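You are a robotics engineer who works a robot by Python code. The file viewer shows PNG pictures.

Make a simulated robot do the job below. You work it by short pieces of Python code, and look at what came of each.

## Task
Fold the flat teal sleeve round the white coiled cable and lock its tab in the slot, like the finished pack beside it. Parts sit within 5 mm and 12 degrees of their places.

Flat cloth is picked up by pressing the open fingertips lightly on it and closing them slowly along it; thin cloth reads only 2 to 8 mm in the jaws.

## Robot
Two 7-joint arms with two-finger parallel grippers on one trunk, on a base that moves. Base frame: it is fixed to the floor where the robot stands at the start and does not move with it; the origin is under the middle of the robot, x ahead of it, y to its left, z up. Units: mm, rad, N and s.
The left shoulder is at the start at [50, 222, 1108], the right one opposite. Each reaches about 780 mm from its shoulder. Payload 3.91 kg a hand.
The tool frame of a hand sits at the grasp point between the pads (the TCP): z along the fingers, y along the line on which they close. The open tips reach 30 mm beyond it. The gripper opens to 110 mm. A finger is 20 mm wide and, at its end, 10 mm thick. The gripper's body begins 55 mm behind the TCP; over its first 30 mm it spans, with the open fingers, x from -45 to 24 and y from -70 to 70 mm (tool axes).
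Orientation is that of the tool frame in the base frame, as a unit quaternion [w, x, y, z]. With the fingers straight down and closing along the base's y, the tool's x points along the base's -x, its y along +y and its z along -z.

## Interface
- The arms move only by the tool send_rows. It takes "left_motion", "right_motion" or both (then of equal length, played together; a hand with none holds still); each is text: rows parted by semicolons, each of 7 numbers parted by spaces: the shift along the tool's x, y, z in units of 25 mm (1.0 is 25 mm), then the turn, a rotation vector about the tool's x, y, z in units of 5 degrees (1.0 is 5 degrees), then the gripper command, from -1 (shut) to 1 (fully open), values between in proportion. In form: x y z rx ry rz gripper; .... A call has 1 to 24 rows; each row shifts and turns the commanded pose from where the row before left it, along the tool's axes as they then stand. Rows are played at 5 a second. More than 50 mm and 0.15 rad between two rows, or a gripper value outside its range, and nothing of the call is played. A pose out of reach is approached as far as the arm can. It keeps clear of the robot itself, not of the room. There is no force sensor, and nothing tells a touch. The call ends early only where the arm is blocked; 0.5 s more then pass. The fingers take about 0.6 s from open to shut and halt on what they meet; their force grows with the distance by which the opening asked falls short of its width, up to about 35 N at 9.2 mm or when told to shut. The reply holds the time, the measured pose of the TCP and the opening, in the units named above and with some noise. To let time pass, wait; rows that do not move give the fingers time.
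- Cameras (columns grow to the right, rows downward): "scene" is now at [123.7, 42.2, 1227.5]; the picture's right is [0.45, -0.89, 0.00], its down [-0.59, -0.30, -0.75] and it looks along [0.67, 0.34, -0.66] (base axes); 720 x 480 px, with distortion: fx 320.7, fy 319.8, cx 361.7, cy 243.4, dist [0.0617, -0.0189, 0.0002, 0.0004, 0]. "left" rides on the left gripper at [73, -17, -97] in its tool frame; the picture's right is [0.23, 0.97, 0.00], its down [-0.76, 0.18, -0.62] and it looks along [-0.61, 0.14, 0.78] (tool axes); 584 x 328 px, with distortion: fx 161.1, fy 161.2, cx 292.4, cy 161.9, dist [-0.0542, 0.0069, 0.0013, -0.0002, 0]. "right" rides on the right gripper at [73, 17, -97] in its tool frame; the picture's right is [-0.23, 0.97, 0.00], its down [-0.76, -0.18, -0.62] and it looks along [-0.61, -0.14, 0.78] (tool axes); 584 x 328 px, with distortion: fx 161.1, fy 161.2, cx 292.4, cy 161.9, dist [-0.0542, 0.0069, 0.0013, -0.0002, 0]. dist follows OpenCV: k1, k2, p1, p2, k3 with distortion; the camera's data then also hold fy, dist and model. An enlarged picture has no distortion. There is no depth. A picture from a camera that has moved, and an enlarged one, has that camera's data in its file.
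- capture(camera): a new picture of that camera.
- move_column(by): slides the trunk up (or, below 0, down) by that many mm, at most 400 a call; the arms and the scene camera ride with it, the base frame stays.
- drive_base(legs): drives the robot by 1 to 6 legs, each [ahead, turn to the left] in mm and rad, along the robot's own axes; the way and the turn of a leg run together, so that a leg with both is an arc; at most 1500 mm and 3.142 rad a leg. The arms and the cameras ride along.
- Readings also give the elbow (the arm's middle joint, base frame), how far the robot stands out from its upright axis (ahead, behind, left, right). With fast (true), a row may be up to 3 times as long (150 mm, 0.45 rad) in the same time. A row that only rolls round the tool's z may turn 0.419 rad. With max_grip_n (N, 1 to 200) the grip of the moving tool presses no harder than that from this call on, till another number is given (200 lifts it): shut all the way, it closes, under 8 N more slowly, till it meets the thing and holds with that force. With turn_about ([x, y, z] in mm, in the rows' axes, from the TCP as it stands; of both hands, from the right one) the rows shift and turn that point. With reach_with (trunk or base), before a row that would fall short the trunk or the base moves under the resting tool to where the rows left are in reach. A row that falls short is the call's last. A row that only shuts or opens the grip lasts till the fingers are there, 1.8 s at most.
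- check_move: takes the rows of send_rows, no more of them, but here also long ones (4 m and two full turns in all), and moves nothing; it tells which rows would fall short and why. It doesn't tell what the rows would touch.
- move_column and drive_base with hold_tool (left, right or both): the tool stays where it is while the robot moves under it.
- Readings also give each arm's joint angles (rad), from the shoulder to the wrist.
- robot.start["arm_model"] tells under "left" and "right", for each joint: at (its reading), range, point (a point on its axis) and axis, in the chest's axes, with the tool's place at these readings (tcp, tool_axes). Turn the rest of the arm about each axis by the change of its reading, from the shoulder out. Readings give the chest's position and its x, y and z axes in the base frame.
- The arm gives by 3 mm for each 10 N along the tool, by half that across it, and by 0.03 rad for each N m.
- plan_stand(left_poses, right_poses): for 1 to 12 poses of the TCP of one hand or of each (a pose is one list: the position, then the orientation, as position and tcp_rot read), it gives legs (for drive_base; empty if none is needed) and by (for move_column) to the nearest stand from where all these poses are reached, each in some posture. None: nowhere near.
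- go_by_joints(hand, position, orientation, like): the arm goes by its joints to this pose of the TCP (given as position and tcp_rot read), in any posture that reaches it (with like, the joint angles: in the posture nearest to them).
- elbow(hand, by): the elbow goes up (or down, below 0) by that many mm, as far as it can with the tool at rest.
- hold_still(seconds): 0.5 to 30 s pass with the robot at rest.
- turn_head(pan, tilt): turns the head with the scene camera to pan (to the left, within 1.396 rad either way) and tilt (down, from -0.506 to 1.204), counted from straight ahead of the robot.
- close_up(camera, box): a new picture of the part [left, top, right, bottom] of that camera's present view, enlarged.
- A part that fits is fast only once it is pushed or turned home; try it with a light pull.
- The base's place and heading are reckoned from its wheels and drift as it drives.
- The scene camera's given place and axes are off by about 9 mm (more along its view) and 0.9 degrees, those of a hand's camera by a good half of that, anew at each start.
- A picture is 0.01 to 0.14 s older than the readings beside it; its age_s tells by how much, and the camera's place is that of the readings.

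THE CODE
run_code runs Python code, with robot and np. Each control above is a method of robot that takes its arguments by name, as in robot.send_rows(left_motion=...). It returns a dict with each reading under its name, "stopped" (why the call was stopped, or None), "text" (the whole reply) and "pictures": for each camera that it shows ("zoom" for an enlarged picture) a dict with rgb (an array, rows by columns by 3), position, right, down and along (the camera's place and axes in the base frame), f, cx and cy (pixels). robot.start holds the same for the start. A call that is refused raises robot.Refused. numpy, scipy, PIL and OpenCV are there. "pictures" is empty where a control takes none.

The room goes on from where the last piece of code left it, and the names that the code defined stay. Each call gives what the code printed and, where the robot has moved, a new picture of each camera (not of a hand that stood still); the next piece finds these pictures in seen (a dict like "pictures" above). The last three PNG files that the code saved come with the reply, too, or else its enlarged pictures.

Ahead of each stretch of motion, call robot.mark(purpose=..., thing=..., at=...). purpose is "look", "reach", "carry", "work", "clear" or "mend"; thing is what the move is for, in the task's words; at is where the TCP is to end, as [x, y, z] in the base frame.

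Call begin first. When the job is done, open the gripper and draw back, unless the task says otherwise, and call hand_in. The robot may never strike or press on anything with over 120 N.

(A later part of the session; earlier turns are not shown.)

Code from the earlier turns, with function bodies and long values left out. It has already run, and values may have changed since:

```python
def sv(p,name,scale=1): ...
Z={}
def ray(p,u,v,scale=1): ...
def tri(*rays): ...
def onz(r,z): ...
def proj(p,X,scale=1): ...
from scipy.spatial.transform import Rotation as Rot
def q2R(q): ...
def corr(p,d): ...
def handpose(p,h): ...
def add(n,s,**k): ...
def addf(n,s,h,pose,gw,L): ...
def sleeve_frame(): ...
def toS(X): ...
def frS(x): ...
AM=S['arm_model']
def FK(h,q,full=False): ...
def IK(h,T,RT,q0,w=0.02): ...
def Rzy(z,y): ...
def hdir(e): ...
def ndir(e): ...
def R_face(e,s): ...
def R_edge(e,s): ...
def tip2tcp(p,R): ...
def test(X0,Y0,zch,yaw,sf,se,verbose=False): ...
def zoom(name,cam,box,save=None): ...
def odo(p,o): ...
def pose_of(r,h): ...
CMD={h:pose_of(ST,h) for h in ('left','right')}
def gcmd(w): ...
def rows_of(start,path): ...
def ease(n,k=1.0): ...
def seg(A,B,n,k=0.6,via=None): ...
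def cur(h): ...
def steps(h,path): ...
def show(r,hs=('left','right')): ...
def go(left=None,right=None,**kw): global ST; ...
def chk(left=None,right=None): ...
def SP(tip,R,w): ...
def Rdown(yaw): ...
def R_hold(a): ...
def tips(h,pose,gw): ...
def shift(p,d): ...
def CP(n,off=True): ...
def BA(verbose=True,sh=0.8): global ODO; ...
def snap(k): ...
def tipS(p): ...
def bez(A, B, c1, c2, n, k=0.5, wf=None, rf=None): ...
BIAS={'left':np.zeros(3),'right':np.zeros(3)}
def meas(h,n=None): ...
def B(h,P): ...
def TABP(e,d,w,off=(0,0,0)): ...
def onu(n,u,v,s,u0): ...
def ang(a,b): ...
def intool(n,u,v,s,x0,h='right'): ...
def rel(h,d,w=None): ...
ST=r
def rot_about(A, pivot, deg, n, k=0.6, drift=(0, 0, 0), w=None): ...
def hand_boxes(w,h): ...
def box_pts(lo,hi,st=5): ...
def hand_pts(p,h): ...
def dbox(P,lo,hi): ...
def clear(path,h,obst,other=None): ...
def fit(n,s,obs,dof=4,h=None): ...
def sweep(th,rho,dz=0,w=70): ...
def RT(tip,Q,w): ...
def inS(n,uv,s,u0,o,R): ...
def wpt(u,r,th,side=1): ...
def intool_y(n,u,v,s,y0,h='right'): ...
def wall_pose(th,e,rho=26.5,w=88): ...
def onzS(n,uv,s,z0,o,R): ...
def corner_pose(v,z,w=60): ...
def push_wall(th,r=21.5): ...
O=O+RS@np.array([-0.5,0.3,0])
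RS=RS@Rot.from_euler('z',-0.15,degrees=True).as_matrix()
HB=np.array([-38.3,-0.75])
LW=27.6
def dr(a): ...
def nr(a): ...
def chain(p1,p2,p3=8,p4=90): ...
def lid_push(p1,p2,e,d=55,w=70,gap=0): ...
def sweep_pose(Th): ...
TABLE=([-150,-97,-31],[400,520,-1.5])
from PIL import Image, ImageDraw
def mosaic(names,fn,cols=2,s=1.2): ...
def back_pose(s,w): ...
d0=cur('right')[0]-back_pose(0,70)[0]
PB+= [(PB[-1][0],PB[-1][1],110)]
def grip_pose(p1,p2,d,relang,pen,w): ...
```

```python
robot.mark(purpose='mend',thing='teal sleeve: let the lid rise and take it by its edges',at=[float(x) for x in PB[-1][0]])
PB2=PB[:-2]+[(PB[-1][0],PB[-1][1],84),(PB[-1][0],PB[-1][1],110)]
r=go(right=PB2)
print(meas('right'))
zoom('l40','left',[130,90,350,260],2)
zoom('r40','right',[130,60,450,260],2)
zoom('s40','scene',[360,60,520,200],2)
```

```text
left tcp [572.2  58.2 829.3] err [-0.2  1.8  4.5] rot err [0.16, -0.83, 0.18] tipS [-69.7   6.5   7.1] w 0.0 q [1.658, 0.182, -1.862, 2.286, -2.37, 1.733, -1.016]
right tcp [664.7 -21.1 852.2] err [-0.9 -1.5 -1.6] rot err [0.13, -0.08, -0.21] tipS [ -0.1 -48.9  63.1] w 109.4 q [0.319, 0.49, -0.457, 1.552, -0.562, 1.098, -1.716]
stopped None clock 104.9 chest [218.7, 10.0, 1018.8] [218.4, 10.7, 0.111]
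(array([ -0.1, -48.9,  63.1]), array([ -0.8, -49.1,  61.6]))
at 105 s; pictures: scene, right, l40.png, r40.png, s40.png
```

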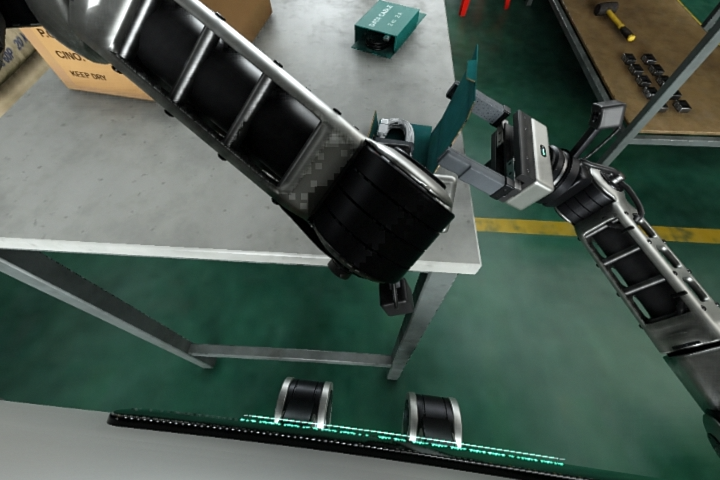

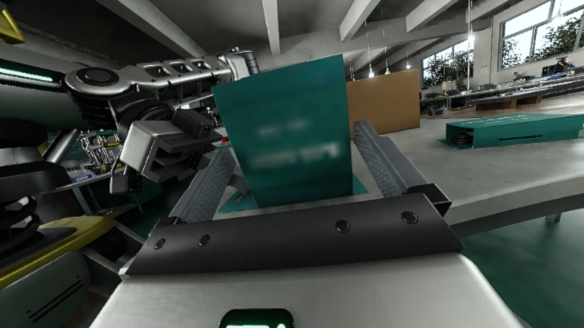

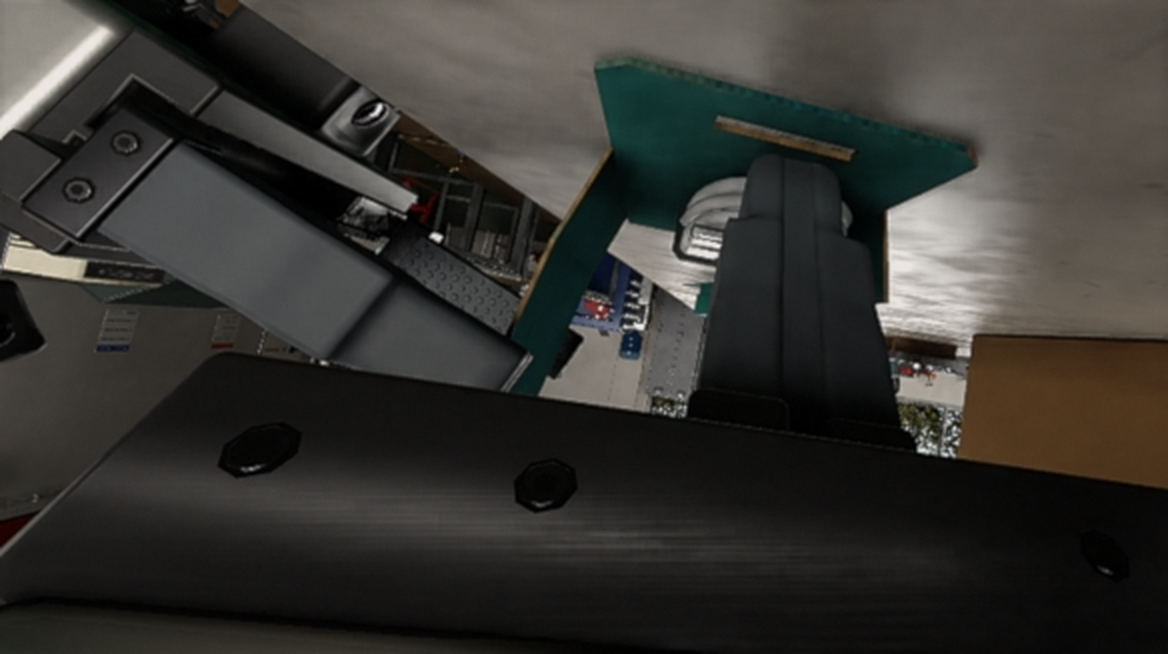

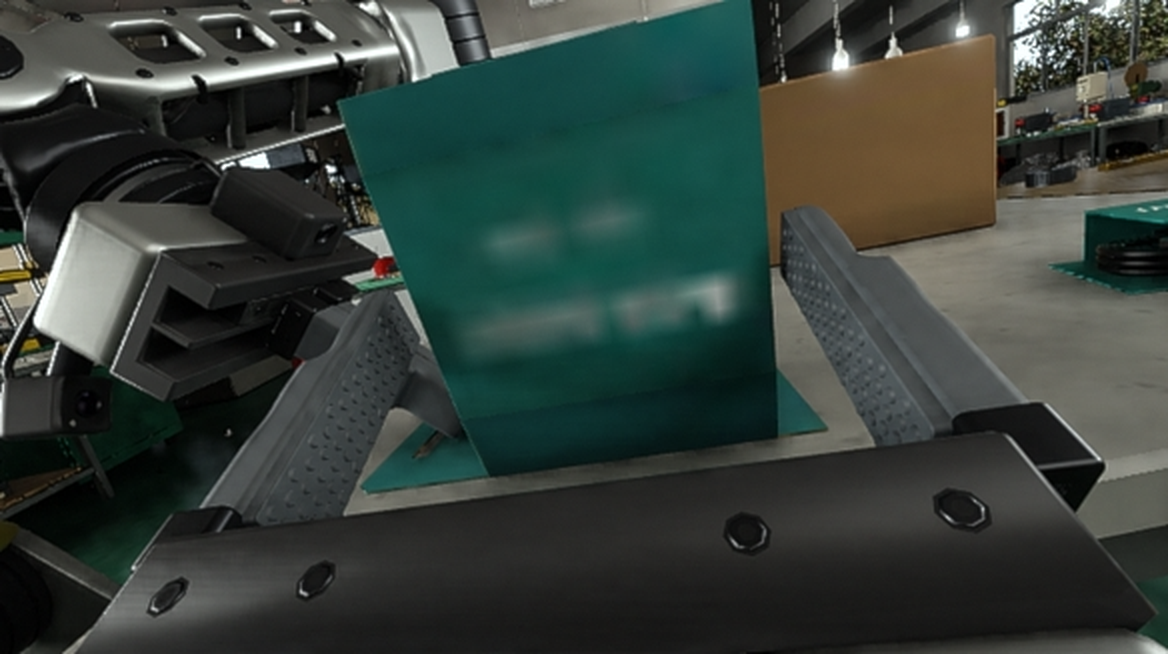

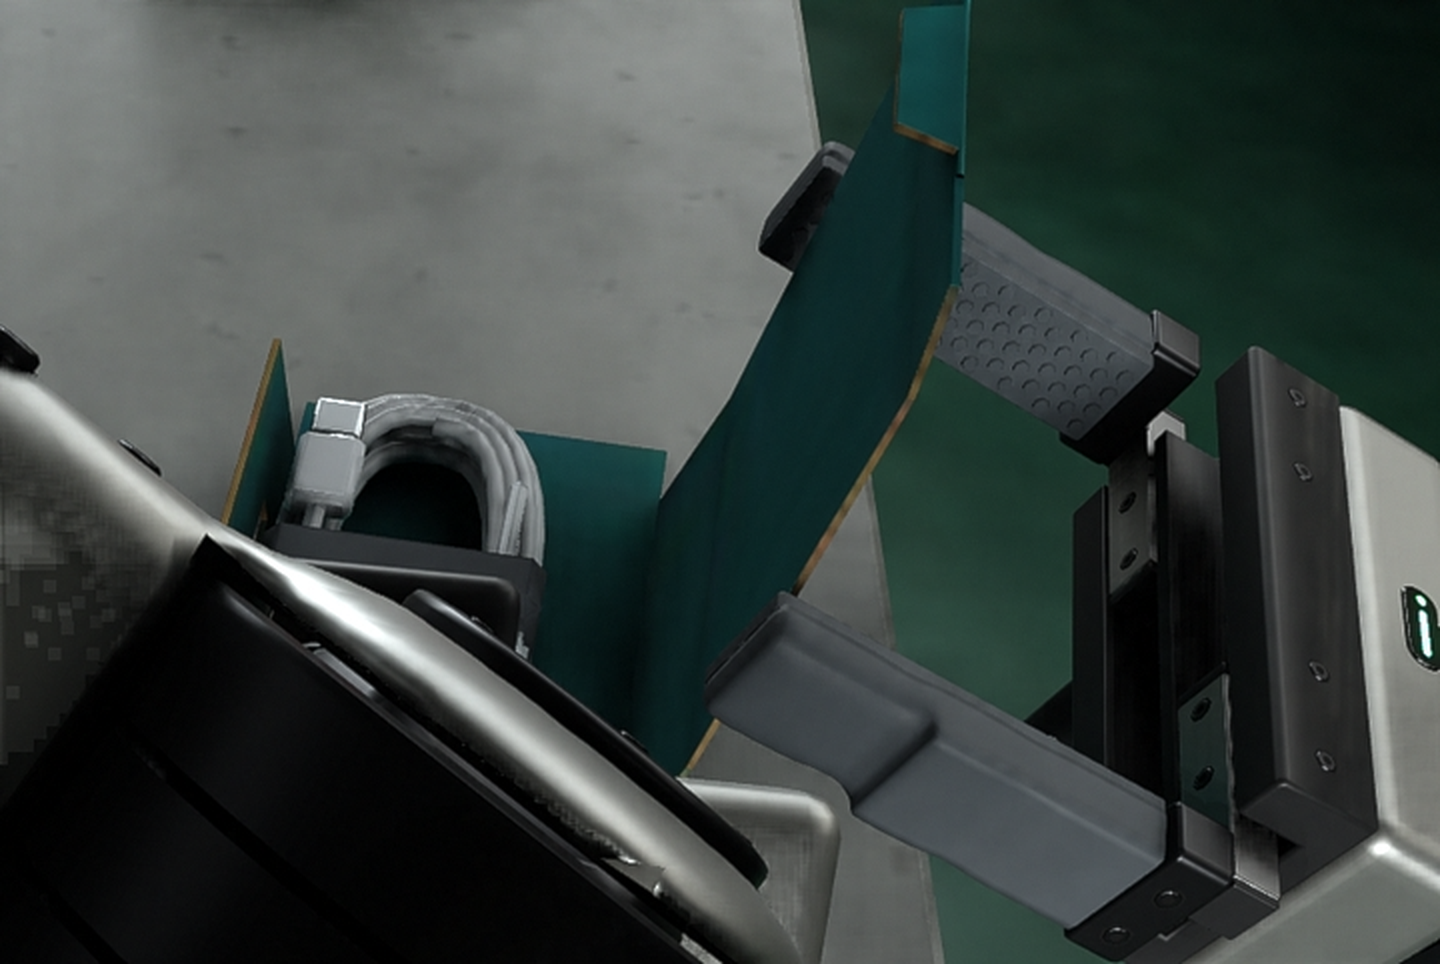

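```python
o,R=fit('l40',2,[('E4',(595,70)),('E3',(630,63)),('E2',(964,150)),('E1',(975,167)),('Hfr',(715,127)),('Hfl',(848,161))])
for nm,uv in [('root',(611,151)),('lidhinge',(558,229)),('lidpt',(513,330))]:
    print(nm,inS('l40',uv,2,-49.7,o,R))
o2,R2=fit('r40',2,[('Bfr',(828,428)),('Sf',(778,436)),('Sn',(490,476)),('E4',(368,492))])
for nm,uv,u0 in [('lidh f',(776,370),49.7),('lidh n',(459,420),-49.7),('flaph f',(757,84),49.7),('flaph n',(362,177),-49.7),('flap end n',(337,101),-49.7)]:
    print(nm,inS('r40',uv,2,u0,O,RS),inS('r40',uv,2,u0,o2,R2))
for nm,uv,u0 in [('flap end n',(957,287),-49.7),('flaph n',(913,394),-49.7),('lid',(795,592),-49.7),('lid',(683,774),-49.7),('far root',(661,505),49.7),('far lidh',(728,403),49.7),('far lid',(893,85),49.7),('tab root',(957,152),-18.7),('tab tip',(896,127),-15),('slot top',(276,340),49.7)]:
    print(nm,inS('s40',uv,2,u0,O,RS))
for nm,uv,z in [('strap r',(535,562),18.5),('strap l',(275,528),18.5),('plug',(318,398),18.5),('plug',(366,402),18.5),('far end',(410,394),15),('right',(545,520),8),('base corner',(666,451),0)]:
    print(nm,onzS('s40',uv,2,z,O,RS))
for nm,uv,z in [('strap r',(555,462),18.5),('strap r',(610,452),18.5),('strap l',(490,195),18.5),('strap l',(545,180),18.5),('plug',(772,143),18.5),('plug',(776,203),18.5)]:
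    print('before',nm,onzS('r34',uv,2,z,O,RS))
zoom('l41','left',[195,150,285,225],2)
zoom('s41','scene',[365,105,425,155],2)
```

```text
l40 sleeve offset [ 2.5  0.2 -2.7] [-0.1] rms 1.2
   tip in sleeve [-70.4   5.4   7.8] cmd [-69.8   4.6   2.2] axes [[-0.695, -0.051, -0.717], [-0.075, 0.997, 0.001], [0.715, 0.054, -0.697]]
root [-49.7 -38.4   1. ]
lidhinge [-49.7 -46.9  23.6]
lidpt [-49.7 -52.1  50.1]
r40 sleeve offset [ 0.6 -0.5 -1.5] [-0.06] rms 0.3
   tip in sleeve [ -1.3 -48.6  63.1] cmd [  0.7 -47.4  64.6] axes [[-0.003, -0.407, 0.914], [1.0, -0.005, 0.001], [0.004, 0.914, 0.407]]
lidh f [ 49.7 -50.4  25.7] [ 49.7 -47.3  26.2]
lidh n [-49.7 -49.2  25.2] [-49.7 -49.9  27.1]
flaph f [ 49.7 -65.3 100.5] [ 49.7 -62.6 102.3]
flaph n [-49.7 -63.7 100.8] [-49.7 -64.3 102.1]
flap end n [-49.7 -64.6 119.1] [-49.7 -65.2 120.2]
flap end n [-49.7 -64.5 119.4]
flaph n [-49.7 -63.4 102.5]
lid [-49.7 -55.6  65.4]
lid [-49.7 -46.3  23.9]
far root [ 49.7 -38.1  -0.6]
far lidh [ 49.7 -46.3  25. ]
far lid [ 49.7 -60.3  90. ]
tab root [-18.7 -63.7 119.7]
tab tip [-15.  -54.9 120.1]
slot top [49.7 42.9 25.5]
strap r [  4.5 -15.   18.5]
strap l [ 3.6 34.3 18.5]
plug [43.1 32.9 18.5]
plug [43.9 23.4 18.5]
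far end [52.9 15.6 15. ]
right [ 29.5 -15.5   8. ]
base corner [ 65.9 -37.5   0. ]
before strap r [ -6.9 -22.6  18.5]
before strap r [  5.5 -22.8  18.5]
before strap l [-5.1 28.5 18.5]
before strap l [ 5.2 28.5 18.5]
before plug [44.6 25.1 18.5]
before plug [44.5 16.1 18.5]
at 105 s; pictures: l41.png, s41.png
```

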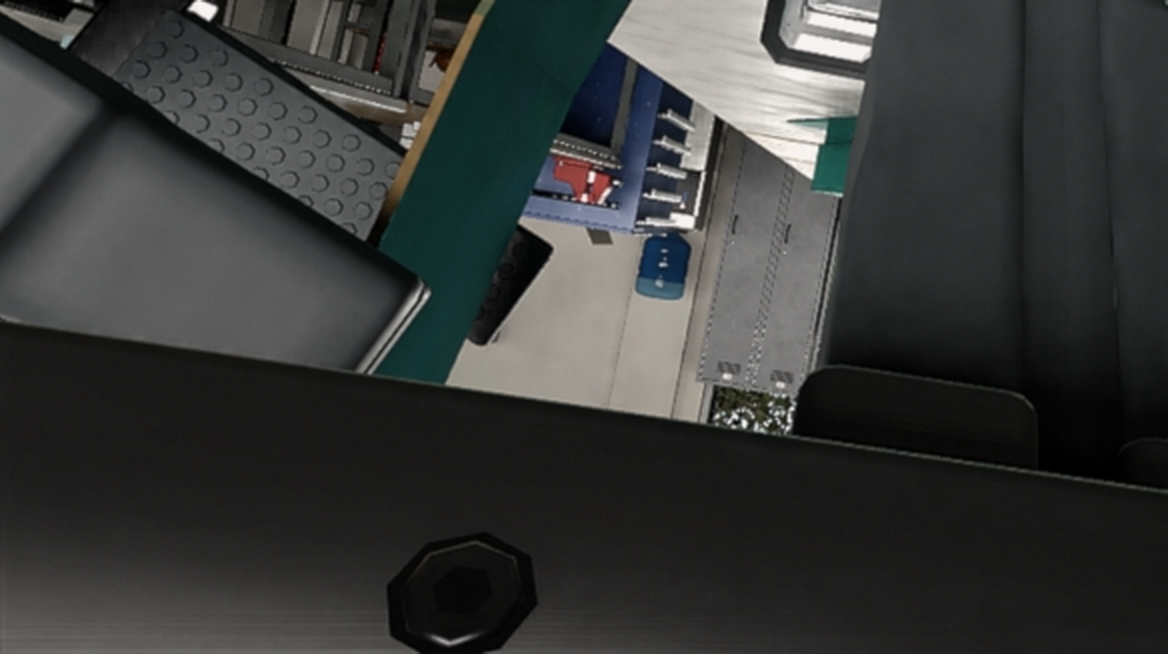

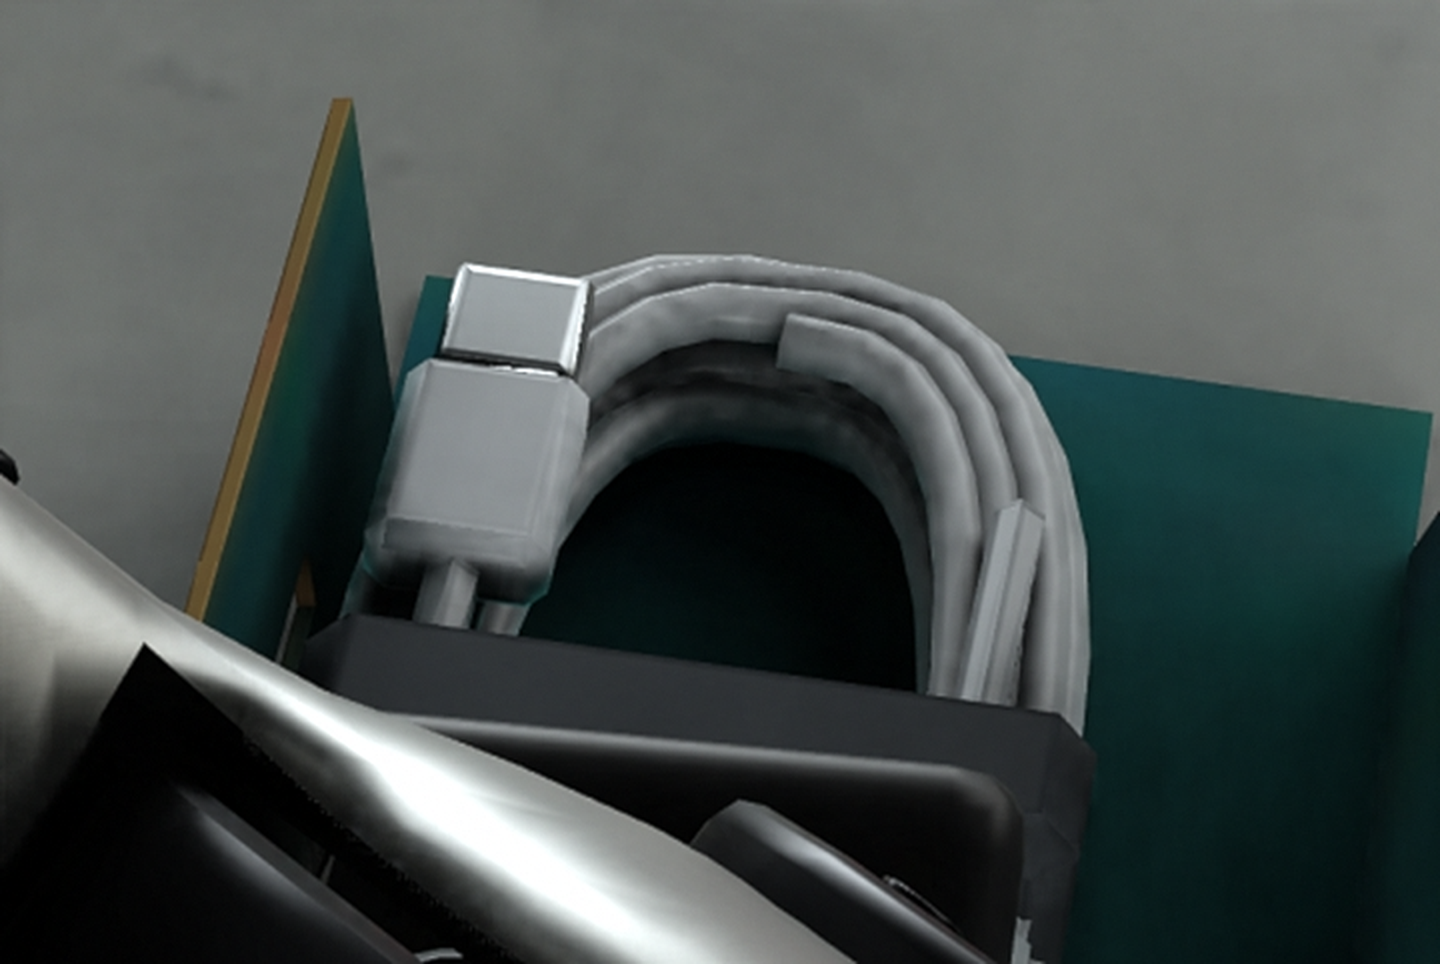

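```python
zoom('l42','left',[250,110,300,150],2)
STRIP=([-50,-68,0],[50,-44,122]);SLOTW=([-50,38,0],[50,44,26]);CABLE=([-57,-17,0],[58,35,18.5])
T,Q,w=cur('right');Rg=(T+1.5*Q[:,2]+RS@np.array([0.6,0,0]),Q,93)
PRg=[(Rg[0],Q,102),(Rg[0],Q,93),(Rg[0],Q,93)]
QL=RS@R_edge(135,1)
A=cur('left');Bp=RT([0,2,7.07+18.5+5],QL,0)
PL=bez(A,Bp,[-78,12,50],[-10,25,62],15,0.6)
print(steps('left',PL),[tipS(p).round(0).tolist() for p in PL])
clear(PL,'left',dict(table=TABLE,strip=STRIP,slot=SLOTW,cable=CABLE),other=[Rg])
r=chk(left=PL+[RT([0,-7,24],QL,0),RT([0,20,50],QL,0),RT([0,60,45],QL,0),RT([0,50,9],QL,0)][:1])
```

```text
(np.float64(12.0), 0.147) [[-70.0, 5.0, 7.0], [-70.0, 6.0, 13.0], [-69.0, 8.0, 20.0], [-66.0, 9.0, 27.0], [-61.0, 11.0, 34.0], [-55.0, 13.0, 40.0], [-46.0, 14.0, 45.0], [-37.0, 15.0, 47.0], [-28.0, 15.0, 48.0], [-19.0, 14.0, 47.0], [-12.0, 12.0, 45.0], [-7.0, 10.0, 41.0], [-3.0, 7.0, 37.0], [-1.0, 4.0, 34.0], [0.0, 2.0, 31.0]]
   table [1, 7, 14, 22, 28, 34, 39, 42, 42, 41, 39, 36, 32, 28, 25]
   strip [42, 42, 43, 44, 44, 45, 46, 47, 47, 47, 46, 44, 43, 41, 39]
   slot [26, 25, 24, 23, 20, 16, 16, 18, 19, 19, 20, 19, 19, 19, 19]
   cable [6, 6, 9, 11, 11, 14, 19, 22, 22, 21, 19, 16, 12, 8, 5]
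   hand [47, 46, 46, 46, 44, 44, 44, 45, 47, 49, 51, 53, 53, 54, 54]
left hand would fall short: row 11, 12, 13, 14, 15 (row 11: joint 7 at its end (1 is at the shoulder); short by 10.0 mm and 0.122 rad; another posture of the arm reaches the last pose; with reach_with the robot looks for a place from which the rows are in reach)
at 105 s; pictures: scene, l42.png
```

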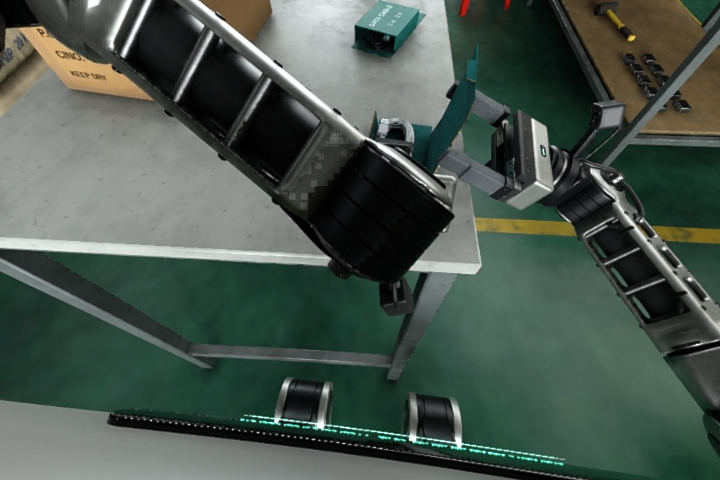

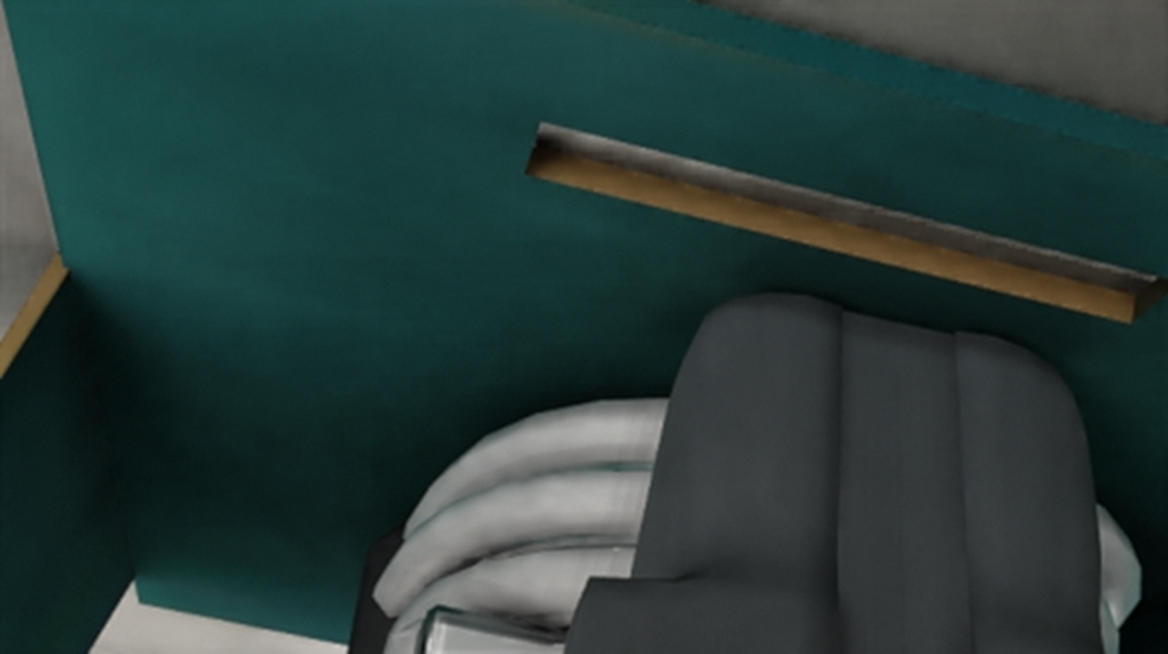

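```python
for j in robot.start['arm_model']['left']['joints'] if isinstance(robot.start['arm_model']['left'],dict) and 'joints' in robot.start['arm_model']['left'] else [robot.start['arm_model']['left']]: print(j)
for uv in [(660,398),(650,468),(635,545),(630,578)]:
    print(inS('l42',uv,2,-57,o,R))
```

```text
{'at': [1.73538, 1.05226, -1.29922, 2.1691, -1.25978, 1.86035, -1.96664], 'range': [[-1.15192, 2.96706], [-0.40143, 2.56563], [-2.56563, 2.56563], [0.03491, 2.51327], [-2.86234, 2.86234], [-2.00713, 2.00713], [-3.00197, 3.00197]], 'point': [[50.0, 157.8, 0.0], [50.0, 222.2, 0.0], [93.6, 299.8, 7.2], [211.1, 471.2, 32.2], [262.1, 398.7, 64.4], [334.7, 225.7, 120.5], [334.7, 225.6, 65.5]], 'axis': [[0.0, -1.0, 0.0], [-0.1638, 0.0, 0.9865], [-0.4889, -0.8686, -0.0812], [0.3876, -0.1329, -0.9122], [-0.3704, 0.8837, -0.2862], [0.9223, 0.3866, 0.0], [-0.0002, 0.0006, 1.0]], 'slides': [False, False, False, False, False, False, False], 'tcp': [334.7, 225.5, -69.5], 'tool_axes': [[-1.0, -0.001, -0.0002], [-0.001, 1.0, -0.0006], [0.0002, -0.0006, -1.0]]}
[-57.   -3.9   2. ]
[-57.   -3.8   6.1]
[-57.   -3.8  10.7]
[-57.   -3.8  12.7]
at 105 s; pictures: none, as the robot has not moved
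```

```python
print({k:ST[k] for k in ST if 'chest' in k})
Cc=np.array(ST['chest position']);Ca=np.array(ST['chest axes']).T
def toC(p): return Ca.T@(p[0]-Cc),Ca.T@p[1]
qL=np.array(ST['left_joint angles'])
print(FK('left',qL)[0],toC(cur('left'))[0])
def track(path,q,h='left'):
    for p in path:
        q,e,m=IK(h,*toC(p),q)
    return q,e,m
q=qL.copy()
for p in PL[::2]:
    q,e,m=IK('left',*toC(p),q);print(np.round(q,2).tolist(),round(e,1),round(m,2),(Ca@FK('left',q,True)[2][3]+Cc).round(0))
rng=np.random.default_rng(0);rg=np.array(AM['left']['range']);sols=[]
for i in range(40):
    q,e,m=IK('left',*toC(Bp),rng.uniform(rg[:,0],rg[:,1]),w=0.05)
    if e<1: sols.append((np.abs(q-qL).max(),np.round(q,2).tolist(),round(m,2),(Ca@FK('left',q,True)[2][3]+Cc).round(0).tolist()))
for s in sorted(sols)[:25]: print(s)
```

```text
{'chest position': [218.7, 10.0, 1018.8], 'chest axes': [[0.9937, 0.1119, 0.0009], [-0.1119, 0.9937, 0.0], [-0.0009, -0.0001, 1.0]]}
[ 356.9    6.3 -189.8] [ 356.5    6.5 -194.4]
[1.88, 0.14, -2.01, 2.31, -2.29, 1.51, -0.91] 0.0 0.2 [ 525.  292. 1101.]
[1.9, 0.27, -2.01, 2.39, -2.36, 1.4, -1.09] 0.0 0.13 [ 513.  330. 1106.]
[1.79, 0.53, -1.89, 2.42, -2.42, 1.25, -1.5] 0.0 0.09 [ 489.  398. 1070.]
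[1.68, 0.74, -1.76, 2.36, -2.28, 0.97, -2.03] 0.0 0.16 [ 454.  447. 1041.]
[1.77, 0.8, -1.85, 2.19, -1.89, 0.65, -2.63] 0.0 0.32 [ 438.  459. 1058.]
[2.01, 0.67, -2.17, 2.08, -1.57, 0.35, -3.0] 22.7 0.0 [ 447.  433. 1113.]
[2.22, 0.37, -2.57, 1.81, -2.86, -0.47, -1.7] 2.7 0.0 [ 465.  359. 1176.]
[2.17, 0.32, -2.57, 1.69, -2.86, -0.61, -1.79] 3.9 0.0 [ 478.  347. 1165.]
(np.float64(2.620971125986275), [2.17, 0.32, -2.57, 1.69, 0.25, 0.61, 1.38], np.float64(0.0), [478.0, 347.0, 1167.0])
(np.float64(2.692156731302923), [2.06, 0.45, -2.37, 1.69, -0.14, 0.6, 1.68], np.float64(0.19), [477.0, 380.0, 1136.0])
(np.float64(3.18020071063598), [1.73, 0.63, -1.89, 1.69, -0.82, 0.77, 2.16], np.float64(0.68), [474.0, 423.0, 1053.0])
(np.float64(3.1905660162588516), [1.72, 0.63, -1.87, 1.69, -0.84, 0.78, 2.17], np.float64(0.69), [474.0, 424.0, 1050.0])
(np.float64(3.3457054730568068), [0.7, 0.07, -0.3, 1.69, -2.02, 1.89, 2.33], np.float64(0.11), [446.0, 275.0, 804.0])
(np.float64(3.405790710772228), [1.29, 0.64, -1.3, 1.69, -1.27, 1.08, 2.39], np.float64(0.61), [466.0, 424.0, 956.0])
(np.float64(3.641928330957886), [0.76, 0.21, -0.45, 1.69, 1.27, -1.75, -0.75], np.float64(0.26), [450.0, 315.0, 818.0])
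(np.float64(3.7296168524363), [0.8, 0.3, -0.55, 1.69, 1.36, -1.65, -0.73], np.float64(0.36), [452.0, 338.0, 832.0])
(np.float64(3.9219666475875794), [0.95, 0.47, -0.8, 1.69, 1.55, -1.43, -0.7], np.float64(0.58), [458.0, 383.0, 872.0])
(np.float64(3.9373123425104355), [0.96, 0.48, -0.83, 1.69, 1.57, -1.41, -0.7], np.float64(0.6), [458.0, 386.0, 876.0])
(np.float64(4.170968000659194), [1.21, 0.62, -1.19, 1.69, 1.8, -1.15, -0.73], np.float64(0.82), [465.0, 419.0, 937.0])
(np.float64(4.340863519847159), [1.41, 0.65, -1.45, 1.69, 1.97, -0.99, -0.79], np.float64(0.82), [469.0, 428.0, 981.0])
at 105 s; pictures: none, as the robot has not moved
```

```python
def R_yaw(psi,a=45): return Rot.from_euler('z',-psi,degrees=True).as_matrix()@R_hold(a)
Pr=grip_pose(92,88,38.5,-102.3,8,94)
Pr2=grip_pose(100,80,38.5,-102.3,8,94)
for a in (45,52):
  for psi in (45,55,62):
    Ql=RS@R_yaw(psi,a)
    Bp=RT([0,2,31],Ql,0)
    PL=bez(A,Bp,[-78,12,50],[-10,25,62],12,0.6)
    rest=[RT(x,Ql,0) for x in ([0,-7,24],[0,20,45],[0,55,45],[0,66,38],[0,60,25],[0,48,12])]
    q,e,m=track(PL+rest,qL.copy())
    print(a,psi,np.round(q,2).tolist(),round(e,1))
    clear(rest[3:],'left',dict(table=TABLE),other=[Pr2,Pr2,Pr])
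    print('   ',robot.check_move(left_motion=rows_of(CMD['left'],PL+rest))['text'][:200])
```

```text
45 45 [1.63, 0.84, -1.83, 2.16, -2.14, 0.7, -2.43] 0.0
   table [32, 19, 6]
   hand [23, 20, 11]
    every row is in reach
45 55 [1.76, 0.84, -1.97, 2.08, -1.83, 0.52, -2.81] 0.0
   table [32, 19, 6]
   hand [23, 28, 23]
    every row is in reach
45 62 [2.04, 0.7, -2.33, 2.05, -1.57, 0.25, -3.0] 8.0
   table [32, 19, 6]
   hand [22, 28, 32]
    left hand would fall short: row 14, 15, 16 (row 14: joint 7 at its end (1 is at the shoulder); short by 10.0 mm and 0.0 rad; another posture of the arm reaches the last pose; with reach_with the robot
52 45 [1.69, 0.77, -1.82, 2.1, -1.96, 0.8, -2.52] 0.0
   table [33, 20, 7]
   hand [12, 13, 2]
    every row is in reach
52 55 [1.69, 0.79, -1.82, 2.04, -1.74, 0.73, -2.88] 0.0
   table [33, 20, 7]
   hand [11, 15, 13]
    every row is in reach
52 62 [1.92, 0.72, -2.11, 2.02, -1.57, 0.53, -3.0] 9.6
   table [33, 20, 7]
   hand [10, 15, 17]
    left hand would fall short: row 14, 15, 16 (row 14: joint 7 at its end (1 is at the shoulder); short by 12.0 mm and 0.0 rad; another posture of the arm reaches the last pose; with reach_with the robot
at 105 s; pictures: scene
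```

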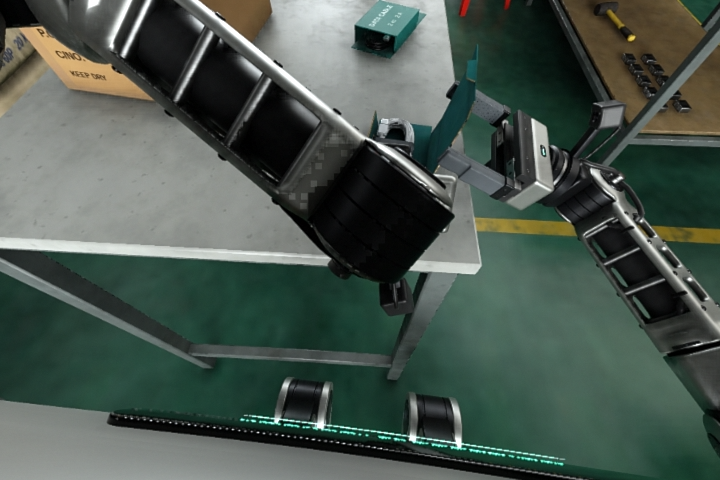

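```python
Ql=RS@R_yaw(52,45)
Bp=RT([3.4,3.7,29.6],Ql,0)
PL=bez(A,Bp,[-76,10,48],[-6,14,56],12,0.6)
print(steps('left',PL));clear(PL,'left',dict(table=TABLE,strip=STRIP,slot=SLOTW,cable=CABLE),other=[Rg])
robot.mark(purpose='reach',thing='lid of the teal sleeve, by its edges',at=[float(x) for x in Rg[0]])
r=go(right=PRg)
print(r['right_gripper_width'])
if 94<r['right_gripper_width']<101:
    robot.mark(purpose='mend',thing='white coiled cable: reach its strap to centre it',at=[float(x) for x in Bp[0]])
    r=go(left=PL)
zoom('l43','left',[190,70,400,210],2)
zoom('s43','scene',[340,60,500,220],2)
zoom('r43','right',[130,60,450,260],2)
```

```text
(np.float64(13.3), 0.109)
   table [2, 10, 18, 27, 33, 37, 39, 38, 35, 31, 27, 24]
   strip [41, 42, 42, 42, 42, 42, 38, 35, 33, 32, 32, 33]
   slot [26, 25, 23, 22, 18, 19, 20, 20, 19, 18, 17, 16]
   cable [6, 6, 10, 10, 13, 17, 19, 18, 15, 11, 7, 4]
   hand [46, 44, 43, 42, 41, 41, 44, 48, 50, 52, 53, 53]
left tcp [572.3  58.2 829.3] err [-0.1  1.8  4.5] rot err [0.16, -0.83, 0.18] tipS [-69.6   6.5   7.1] w 0.0 q [1.658, 0.182, -1.862, 2.286, -2.37, 1.733, -1.016]
right tcp [666.5 -19.9 852.2] err [ 0.3 -1.7 -2.2] rot err [-0.16, -0.42, 0.01] tipS [  1.5 -47.6  63. ] w 98.8 q [0.33, 0.487, -0.461, 1.545, -0.565, 1.103, -1.714]
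stopped None clock 106.0 chest [218.8, 10.1, 1018.7] [218.4, 10.7, 0.111]
98.8
left tcp [656.1  75.  850.8] err [ 2.8 -0.4 -1.4] rot err [0.16, -0.26, 0.08] tipS [ 6.3  3.4 28.3] w 0.0 q [1.864, 0.654, -2.026, 2.075, -2.011, 0.525, -2.429]
right tcp [666.5 -20.4 854. ] err [ 0.3 -2.2 -0.4] rot err [0.01, -0.06, 0.26] tipS [  1.5 -48.2  64.9] w 98.8 q [0.332, 0.489, -0.463, 1.545, -0.562, 1.105, -1.709]
stopped None clock 108.9 chest [219.7, 10.1, 1018.4] [218.4, 10.7, 0.111]
at 109 s; pictures: scene, right, left, l43.png, s43.png, r43.png
```

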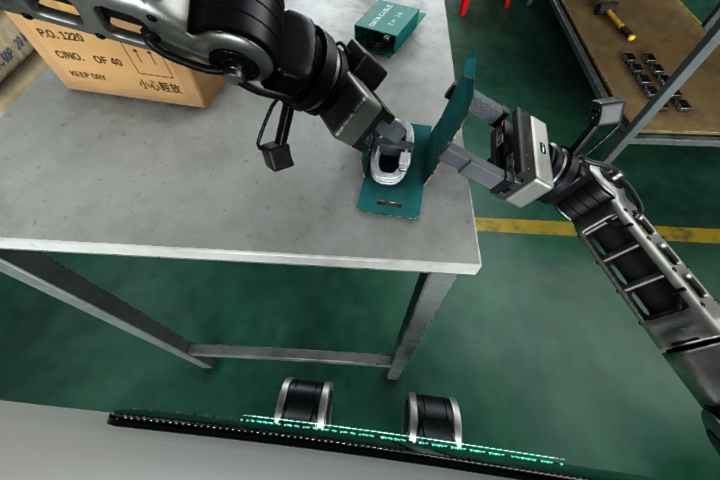

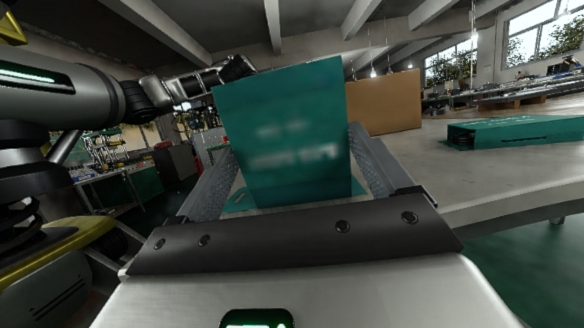

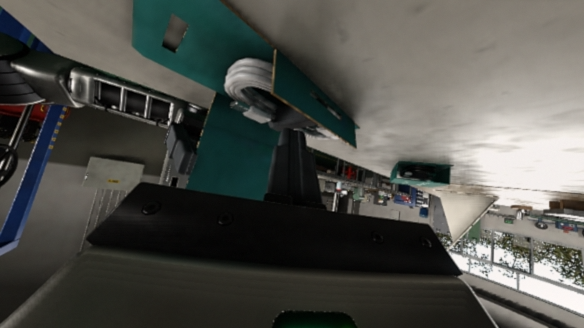

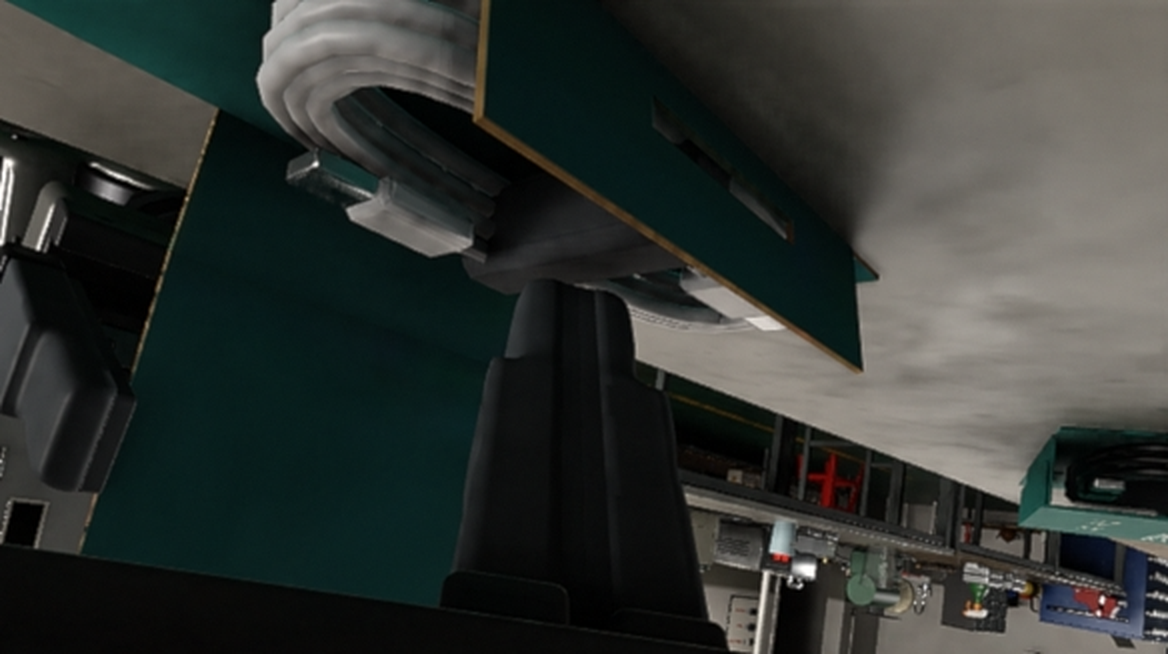

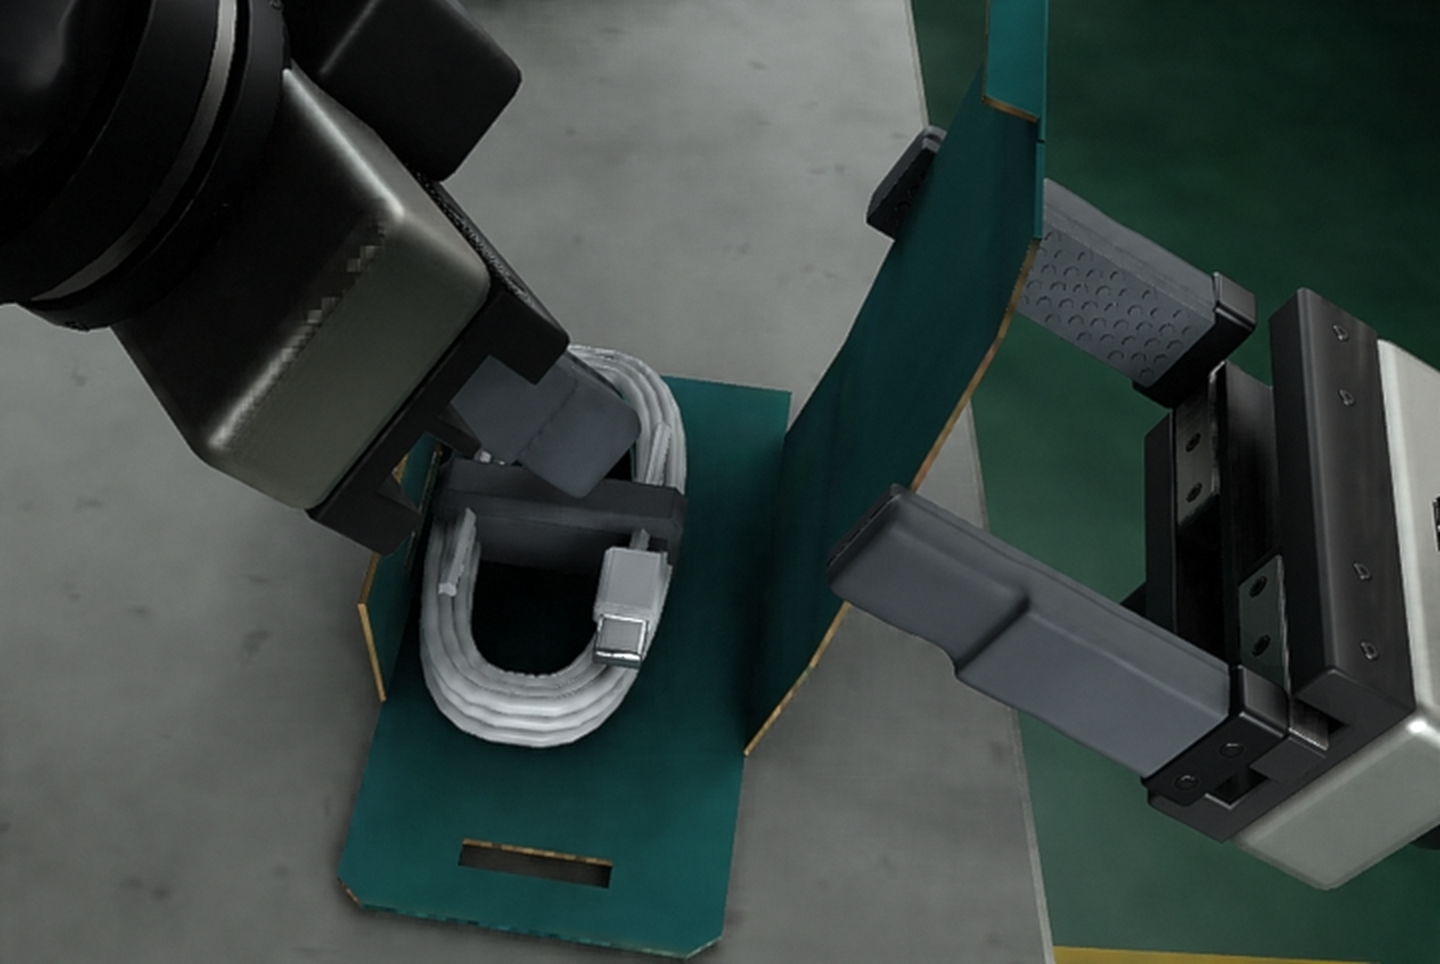

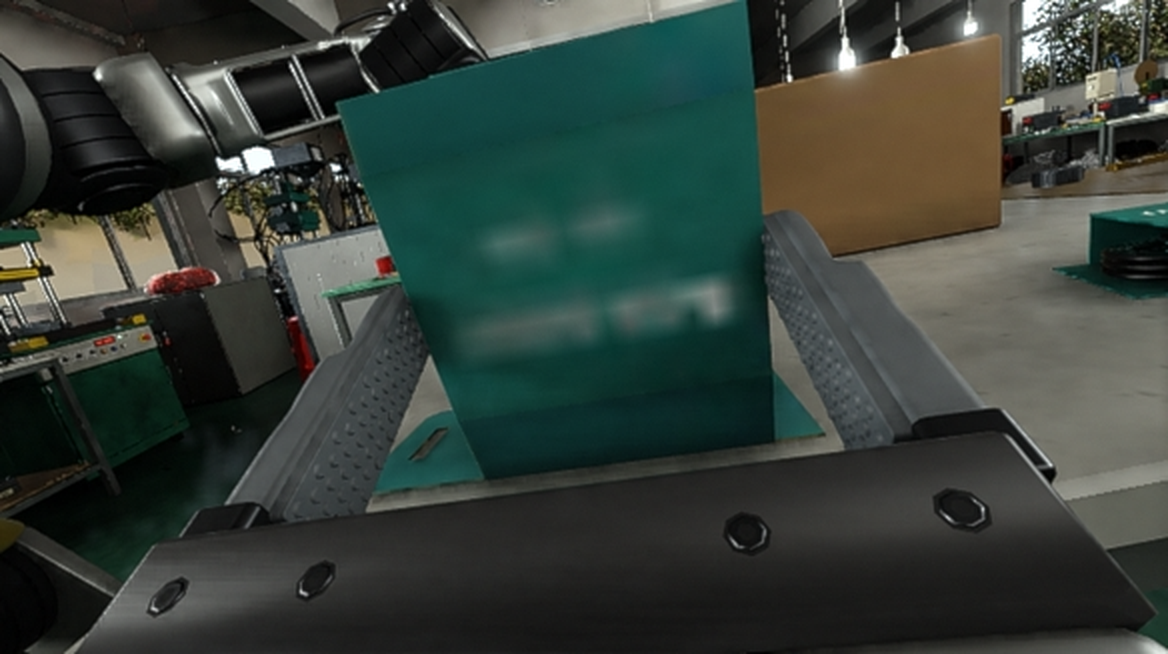

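```python
o,R=fit('s43',2,[('Bfr',(790,393)),('Sn',(744,755)),('E4',(722,937)),('E3',(688,955)),('E2',(360,902)),('E1',(338,878)),('Wnr',(385,698)),('Hfr',(613,862)),('Hfl',(463,839))],dof=6)
o,R=fit('s43',2,[('Bfr',(790,393)),('Sn',(744,755)),('E4',(722,937)),('E3',(688,955)),('E2',(360,902)),('E1',(338,878)),('Wnr',(385,698)),('Hfr',(613,862)),('Hfl',(463,839))],dof=4)
for nm,uv,z in [('strap far l',(455,459),18.5),('strap near l',(447,488),18.5),('strap far r',(676,490),18.5),('strap near r',(671,519),18.5)]:
    print(nm,onzS('s43',uv,2,z,O,RS))
zoom('l44','left',[120,0,380,170],2)
zoom('l45','left',[255,108,325,148],2)
print(meas('left'),meas('right'))
```

```text
s43 sleeve offset [ 0.8  0.5 -0.7] [0.04, -0.21, 0.47] rms 1.3
s43 sleeve offset [ 0.3  0.5 -0.3] [0.48] rms 1.3
strap far l [ 4.8 33.6 18.5]
strap near l [-4.6 33.6 18.5]
strap far r [  5.  -14.5  18.5]
strap near r [ -4.2 -14.5  18.5]
(array([ 6.3,  3.4, 28.3]), array([ 5.3,  5.1, 28.4])) (array([  1.5, -48.2,  64.9]), array([  0.3, -45.9,  64.3]))
at 109 s; pictures: l44.png, l45.png
```

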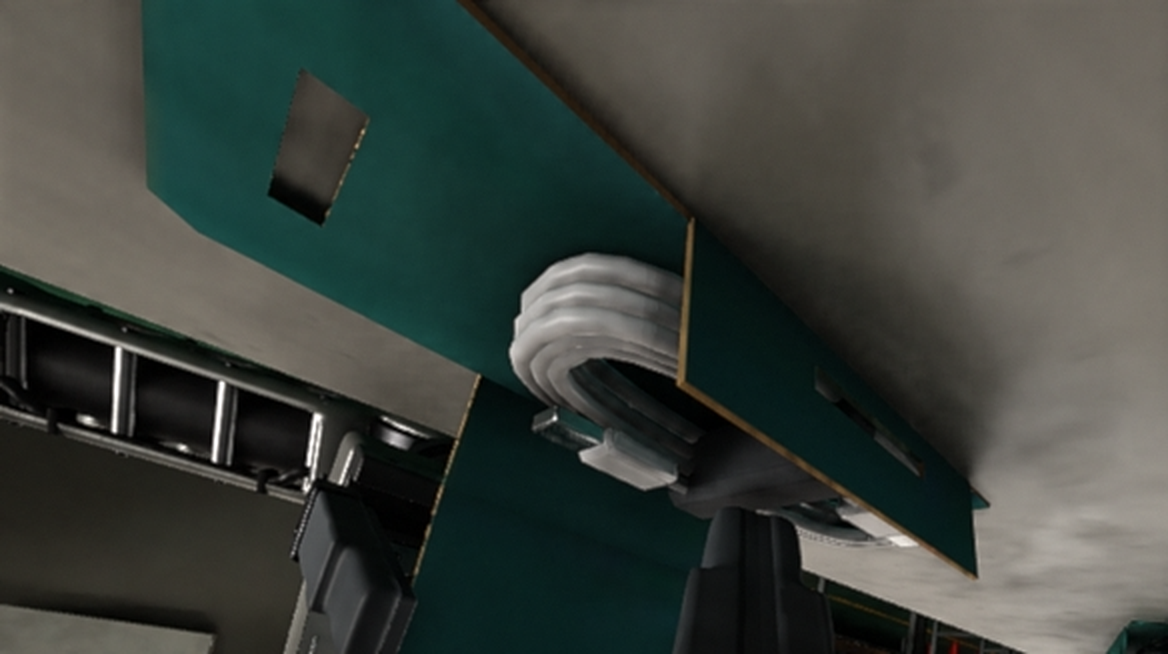

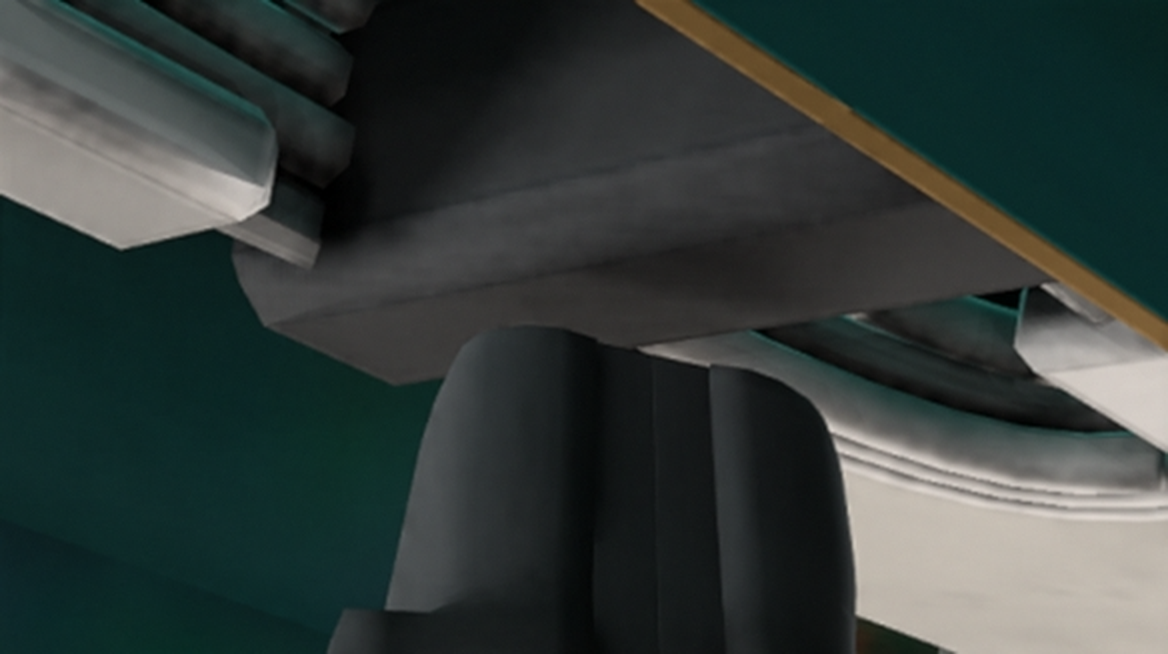

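```python
oL,RL=fit('l44',2,[('E4',(197,231)),('E3',(148,187)),('Hnl',(303,68)),('Hfl',(369,118)),('Hfr',(324,225)),('Hnr',(268,193)),('Sn',(478,374)),('Wnr',(688,221)),('Bfl',(987,506))],dof=6)
oL,RL=fit('l44',2,[('E4',(197,231)),('E3',(148,187)),('Hnl',(303,68)),('Hfl',(369,118)),('Hfr',(324,225)),('Hnr',(268,193)),('Sn',(478,374)),('Wnr',(688,221)),('Bfl',(987,506))],dof=4)
def inV(n,uv,s,v0,o,R):
    oo,d=ray(CP(n,False),*uv,s);oo=(oo-o)@R;d=d@R;return oo+d*(v0-oo[1])/d[1]
print('strap right corners',inS('l45',(270,326),2,-4.4,oL,RL),inS('l45',(394,384),2,4.9,oL,RL),inV('l45',(270,326),2,-15,oL,RL))
print('strap edges',inS('l45',(950,200),2,-4.4,oL,RL),inS('l45',(1040,281),2,4.9,oL,RL))
print('slot wall top',inS('l44',(681,383),2,-49.7,oL,RL),inS('l44',(975,577),2,49.7,oL,RL))
print('slot',inS('l44',(815,366),2,-21,oL,RL),inS('l44',(814,391),2,-21,oL,RL),inS('l44',(922,477),2,21,oL,RL))
Rh,t=handpose(Z['l45'],'left')
for uv in [(598,343),(710,366),(520,325)]:
    oo,d=ray(CP('l45',False),*uv,2);oo2=(oo-t)@Rh;d2=d@Rh;p=oo2+d2*(10-oo2[0])/d2[0];print('finger edge',p,(t+Rh@p-oL)@RL)
```

```text
l44 sleeve offset [-0.3 -0.1 -0.4] [-0.43, 0.21, 0.29] rms 1.2
   tip in sleeve [ 5.5  4.9 28.8] cmd [ 3.4  3.7 29.6] axes [[-0.427, 0.563, -0.708], [0.79, 0.613, 0.011], [0.44, -0.554, -0.707]]
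l44 sleeve offset [-0.3  0.1 -0.1] [0.44] rms 1.6
   tip in sleeve [ 5.6  4.9 28.5] cmd [ 3.4  3.7 29.6] axes [[-0.428, 0.559, -0.71], [0.791, 0.611, 0.004], [0.436, -0.56, -0.704]]
strap right corners [ -4.4 -13.9  19.4] [  4.9 -13.7  19.5] [ -3.6 -15.   19. ]
strap edges [-4.4 32.9 19.2] [ 4.9 31.4 19.1]
slot wall top [-49.7  43.7  26. ] [49.7 43.5 25.1]
slot [-21.   40.7   6.1] [-21.   41.4  11. ] [21.  40.7  9.3]
finger edge [10.  -2.9 29.3] [-1.2  9.1 21.8]
finger edge [10.   3.  29.5] [ 3.5 12.6 21.7]
finger edge [10.  -6.9 29.4] [-4.4  6.6 21.7]
at 109 s; pictures: none, as the robot has not moved
```

```python
A=cur('left')
P1=rel('left',[-0.5,0,-3.8]);P2=rel('left',[-0.5,-10.2,-3.8])
PL=seg(A,P1,2,0.3)+seg(P1,P2,5,0.5)
PR=seg(cur('right'),rel('right',[0,0,-1.5]),2,0.3)
robot.mark(purpose='mend',thing='white coiled cable: slide it to the middle of the sleeve',at=[float(x) for x in P2[0]])
r=go(left=PL,right=PR)
zoom('l46','left',[120,0,380,170],2)
zoom('s46','scene',[340,60,500,220],2)
```

```text
left tcp [654.2  67.2 847.3] err [ 1.2  2.  -1.1] rot err [-0.02, -0.29, 0.16] tipS [ 4.3 -4.5 24.8] w 0.0 q [1.841, 0.63, -2.007, 2.073, -2.053, 0.548, -2.382]
right tcp [666.2 -20.7 852.8] err [ 0.  -2.5 -0.1] rot err [0.2, -0.38, 0.37] tipS [  1.  -48.5  63.8] w 98.8 q [0.332, 0.485, -0.461, 1.539, -0.562, 1.11, -1.716]
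stopped None clock 110.6 chest [219.5, 10.1, 1018.4] [218.4, 10.7, 0.111]
at 111 s; pictures: scene, left, l46.png, s46.png
```

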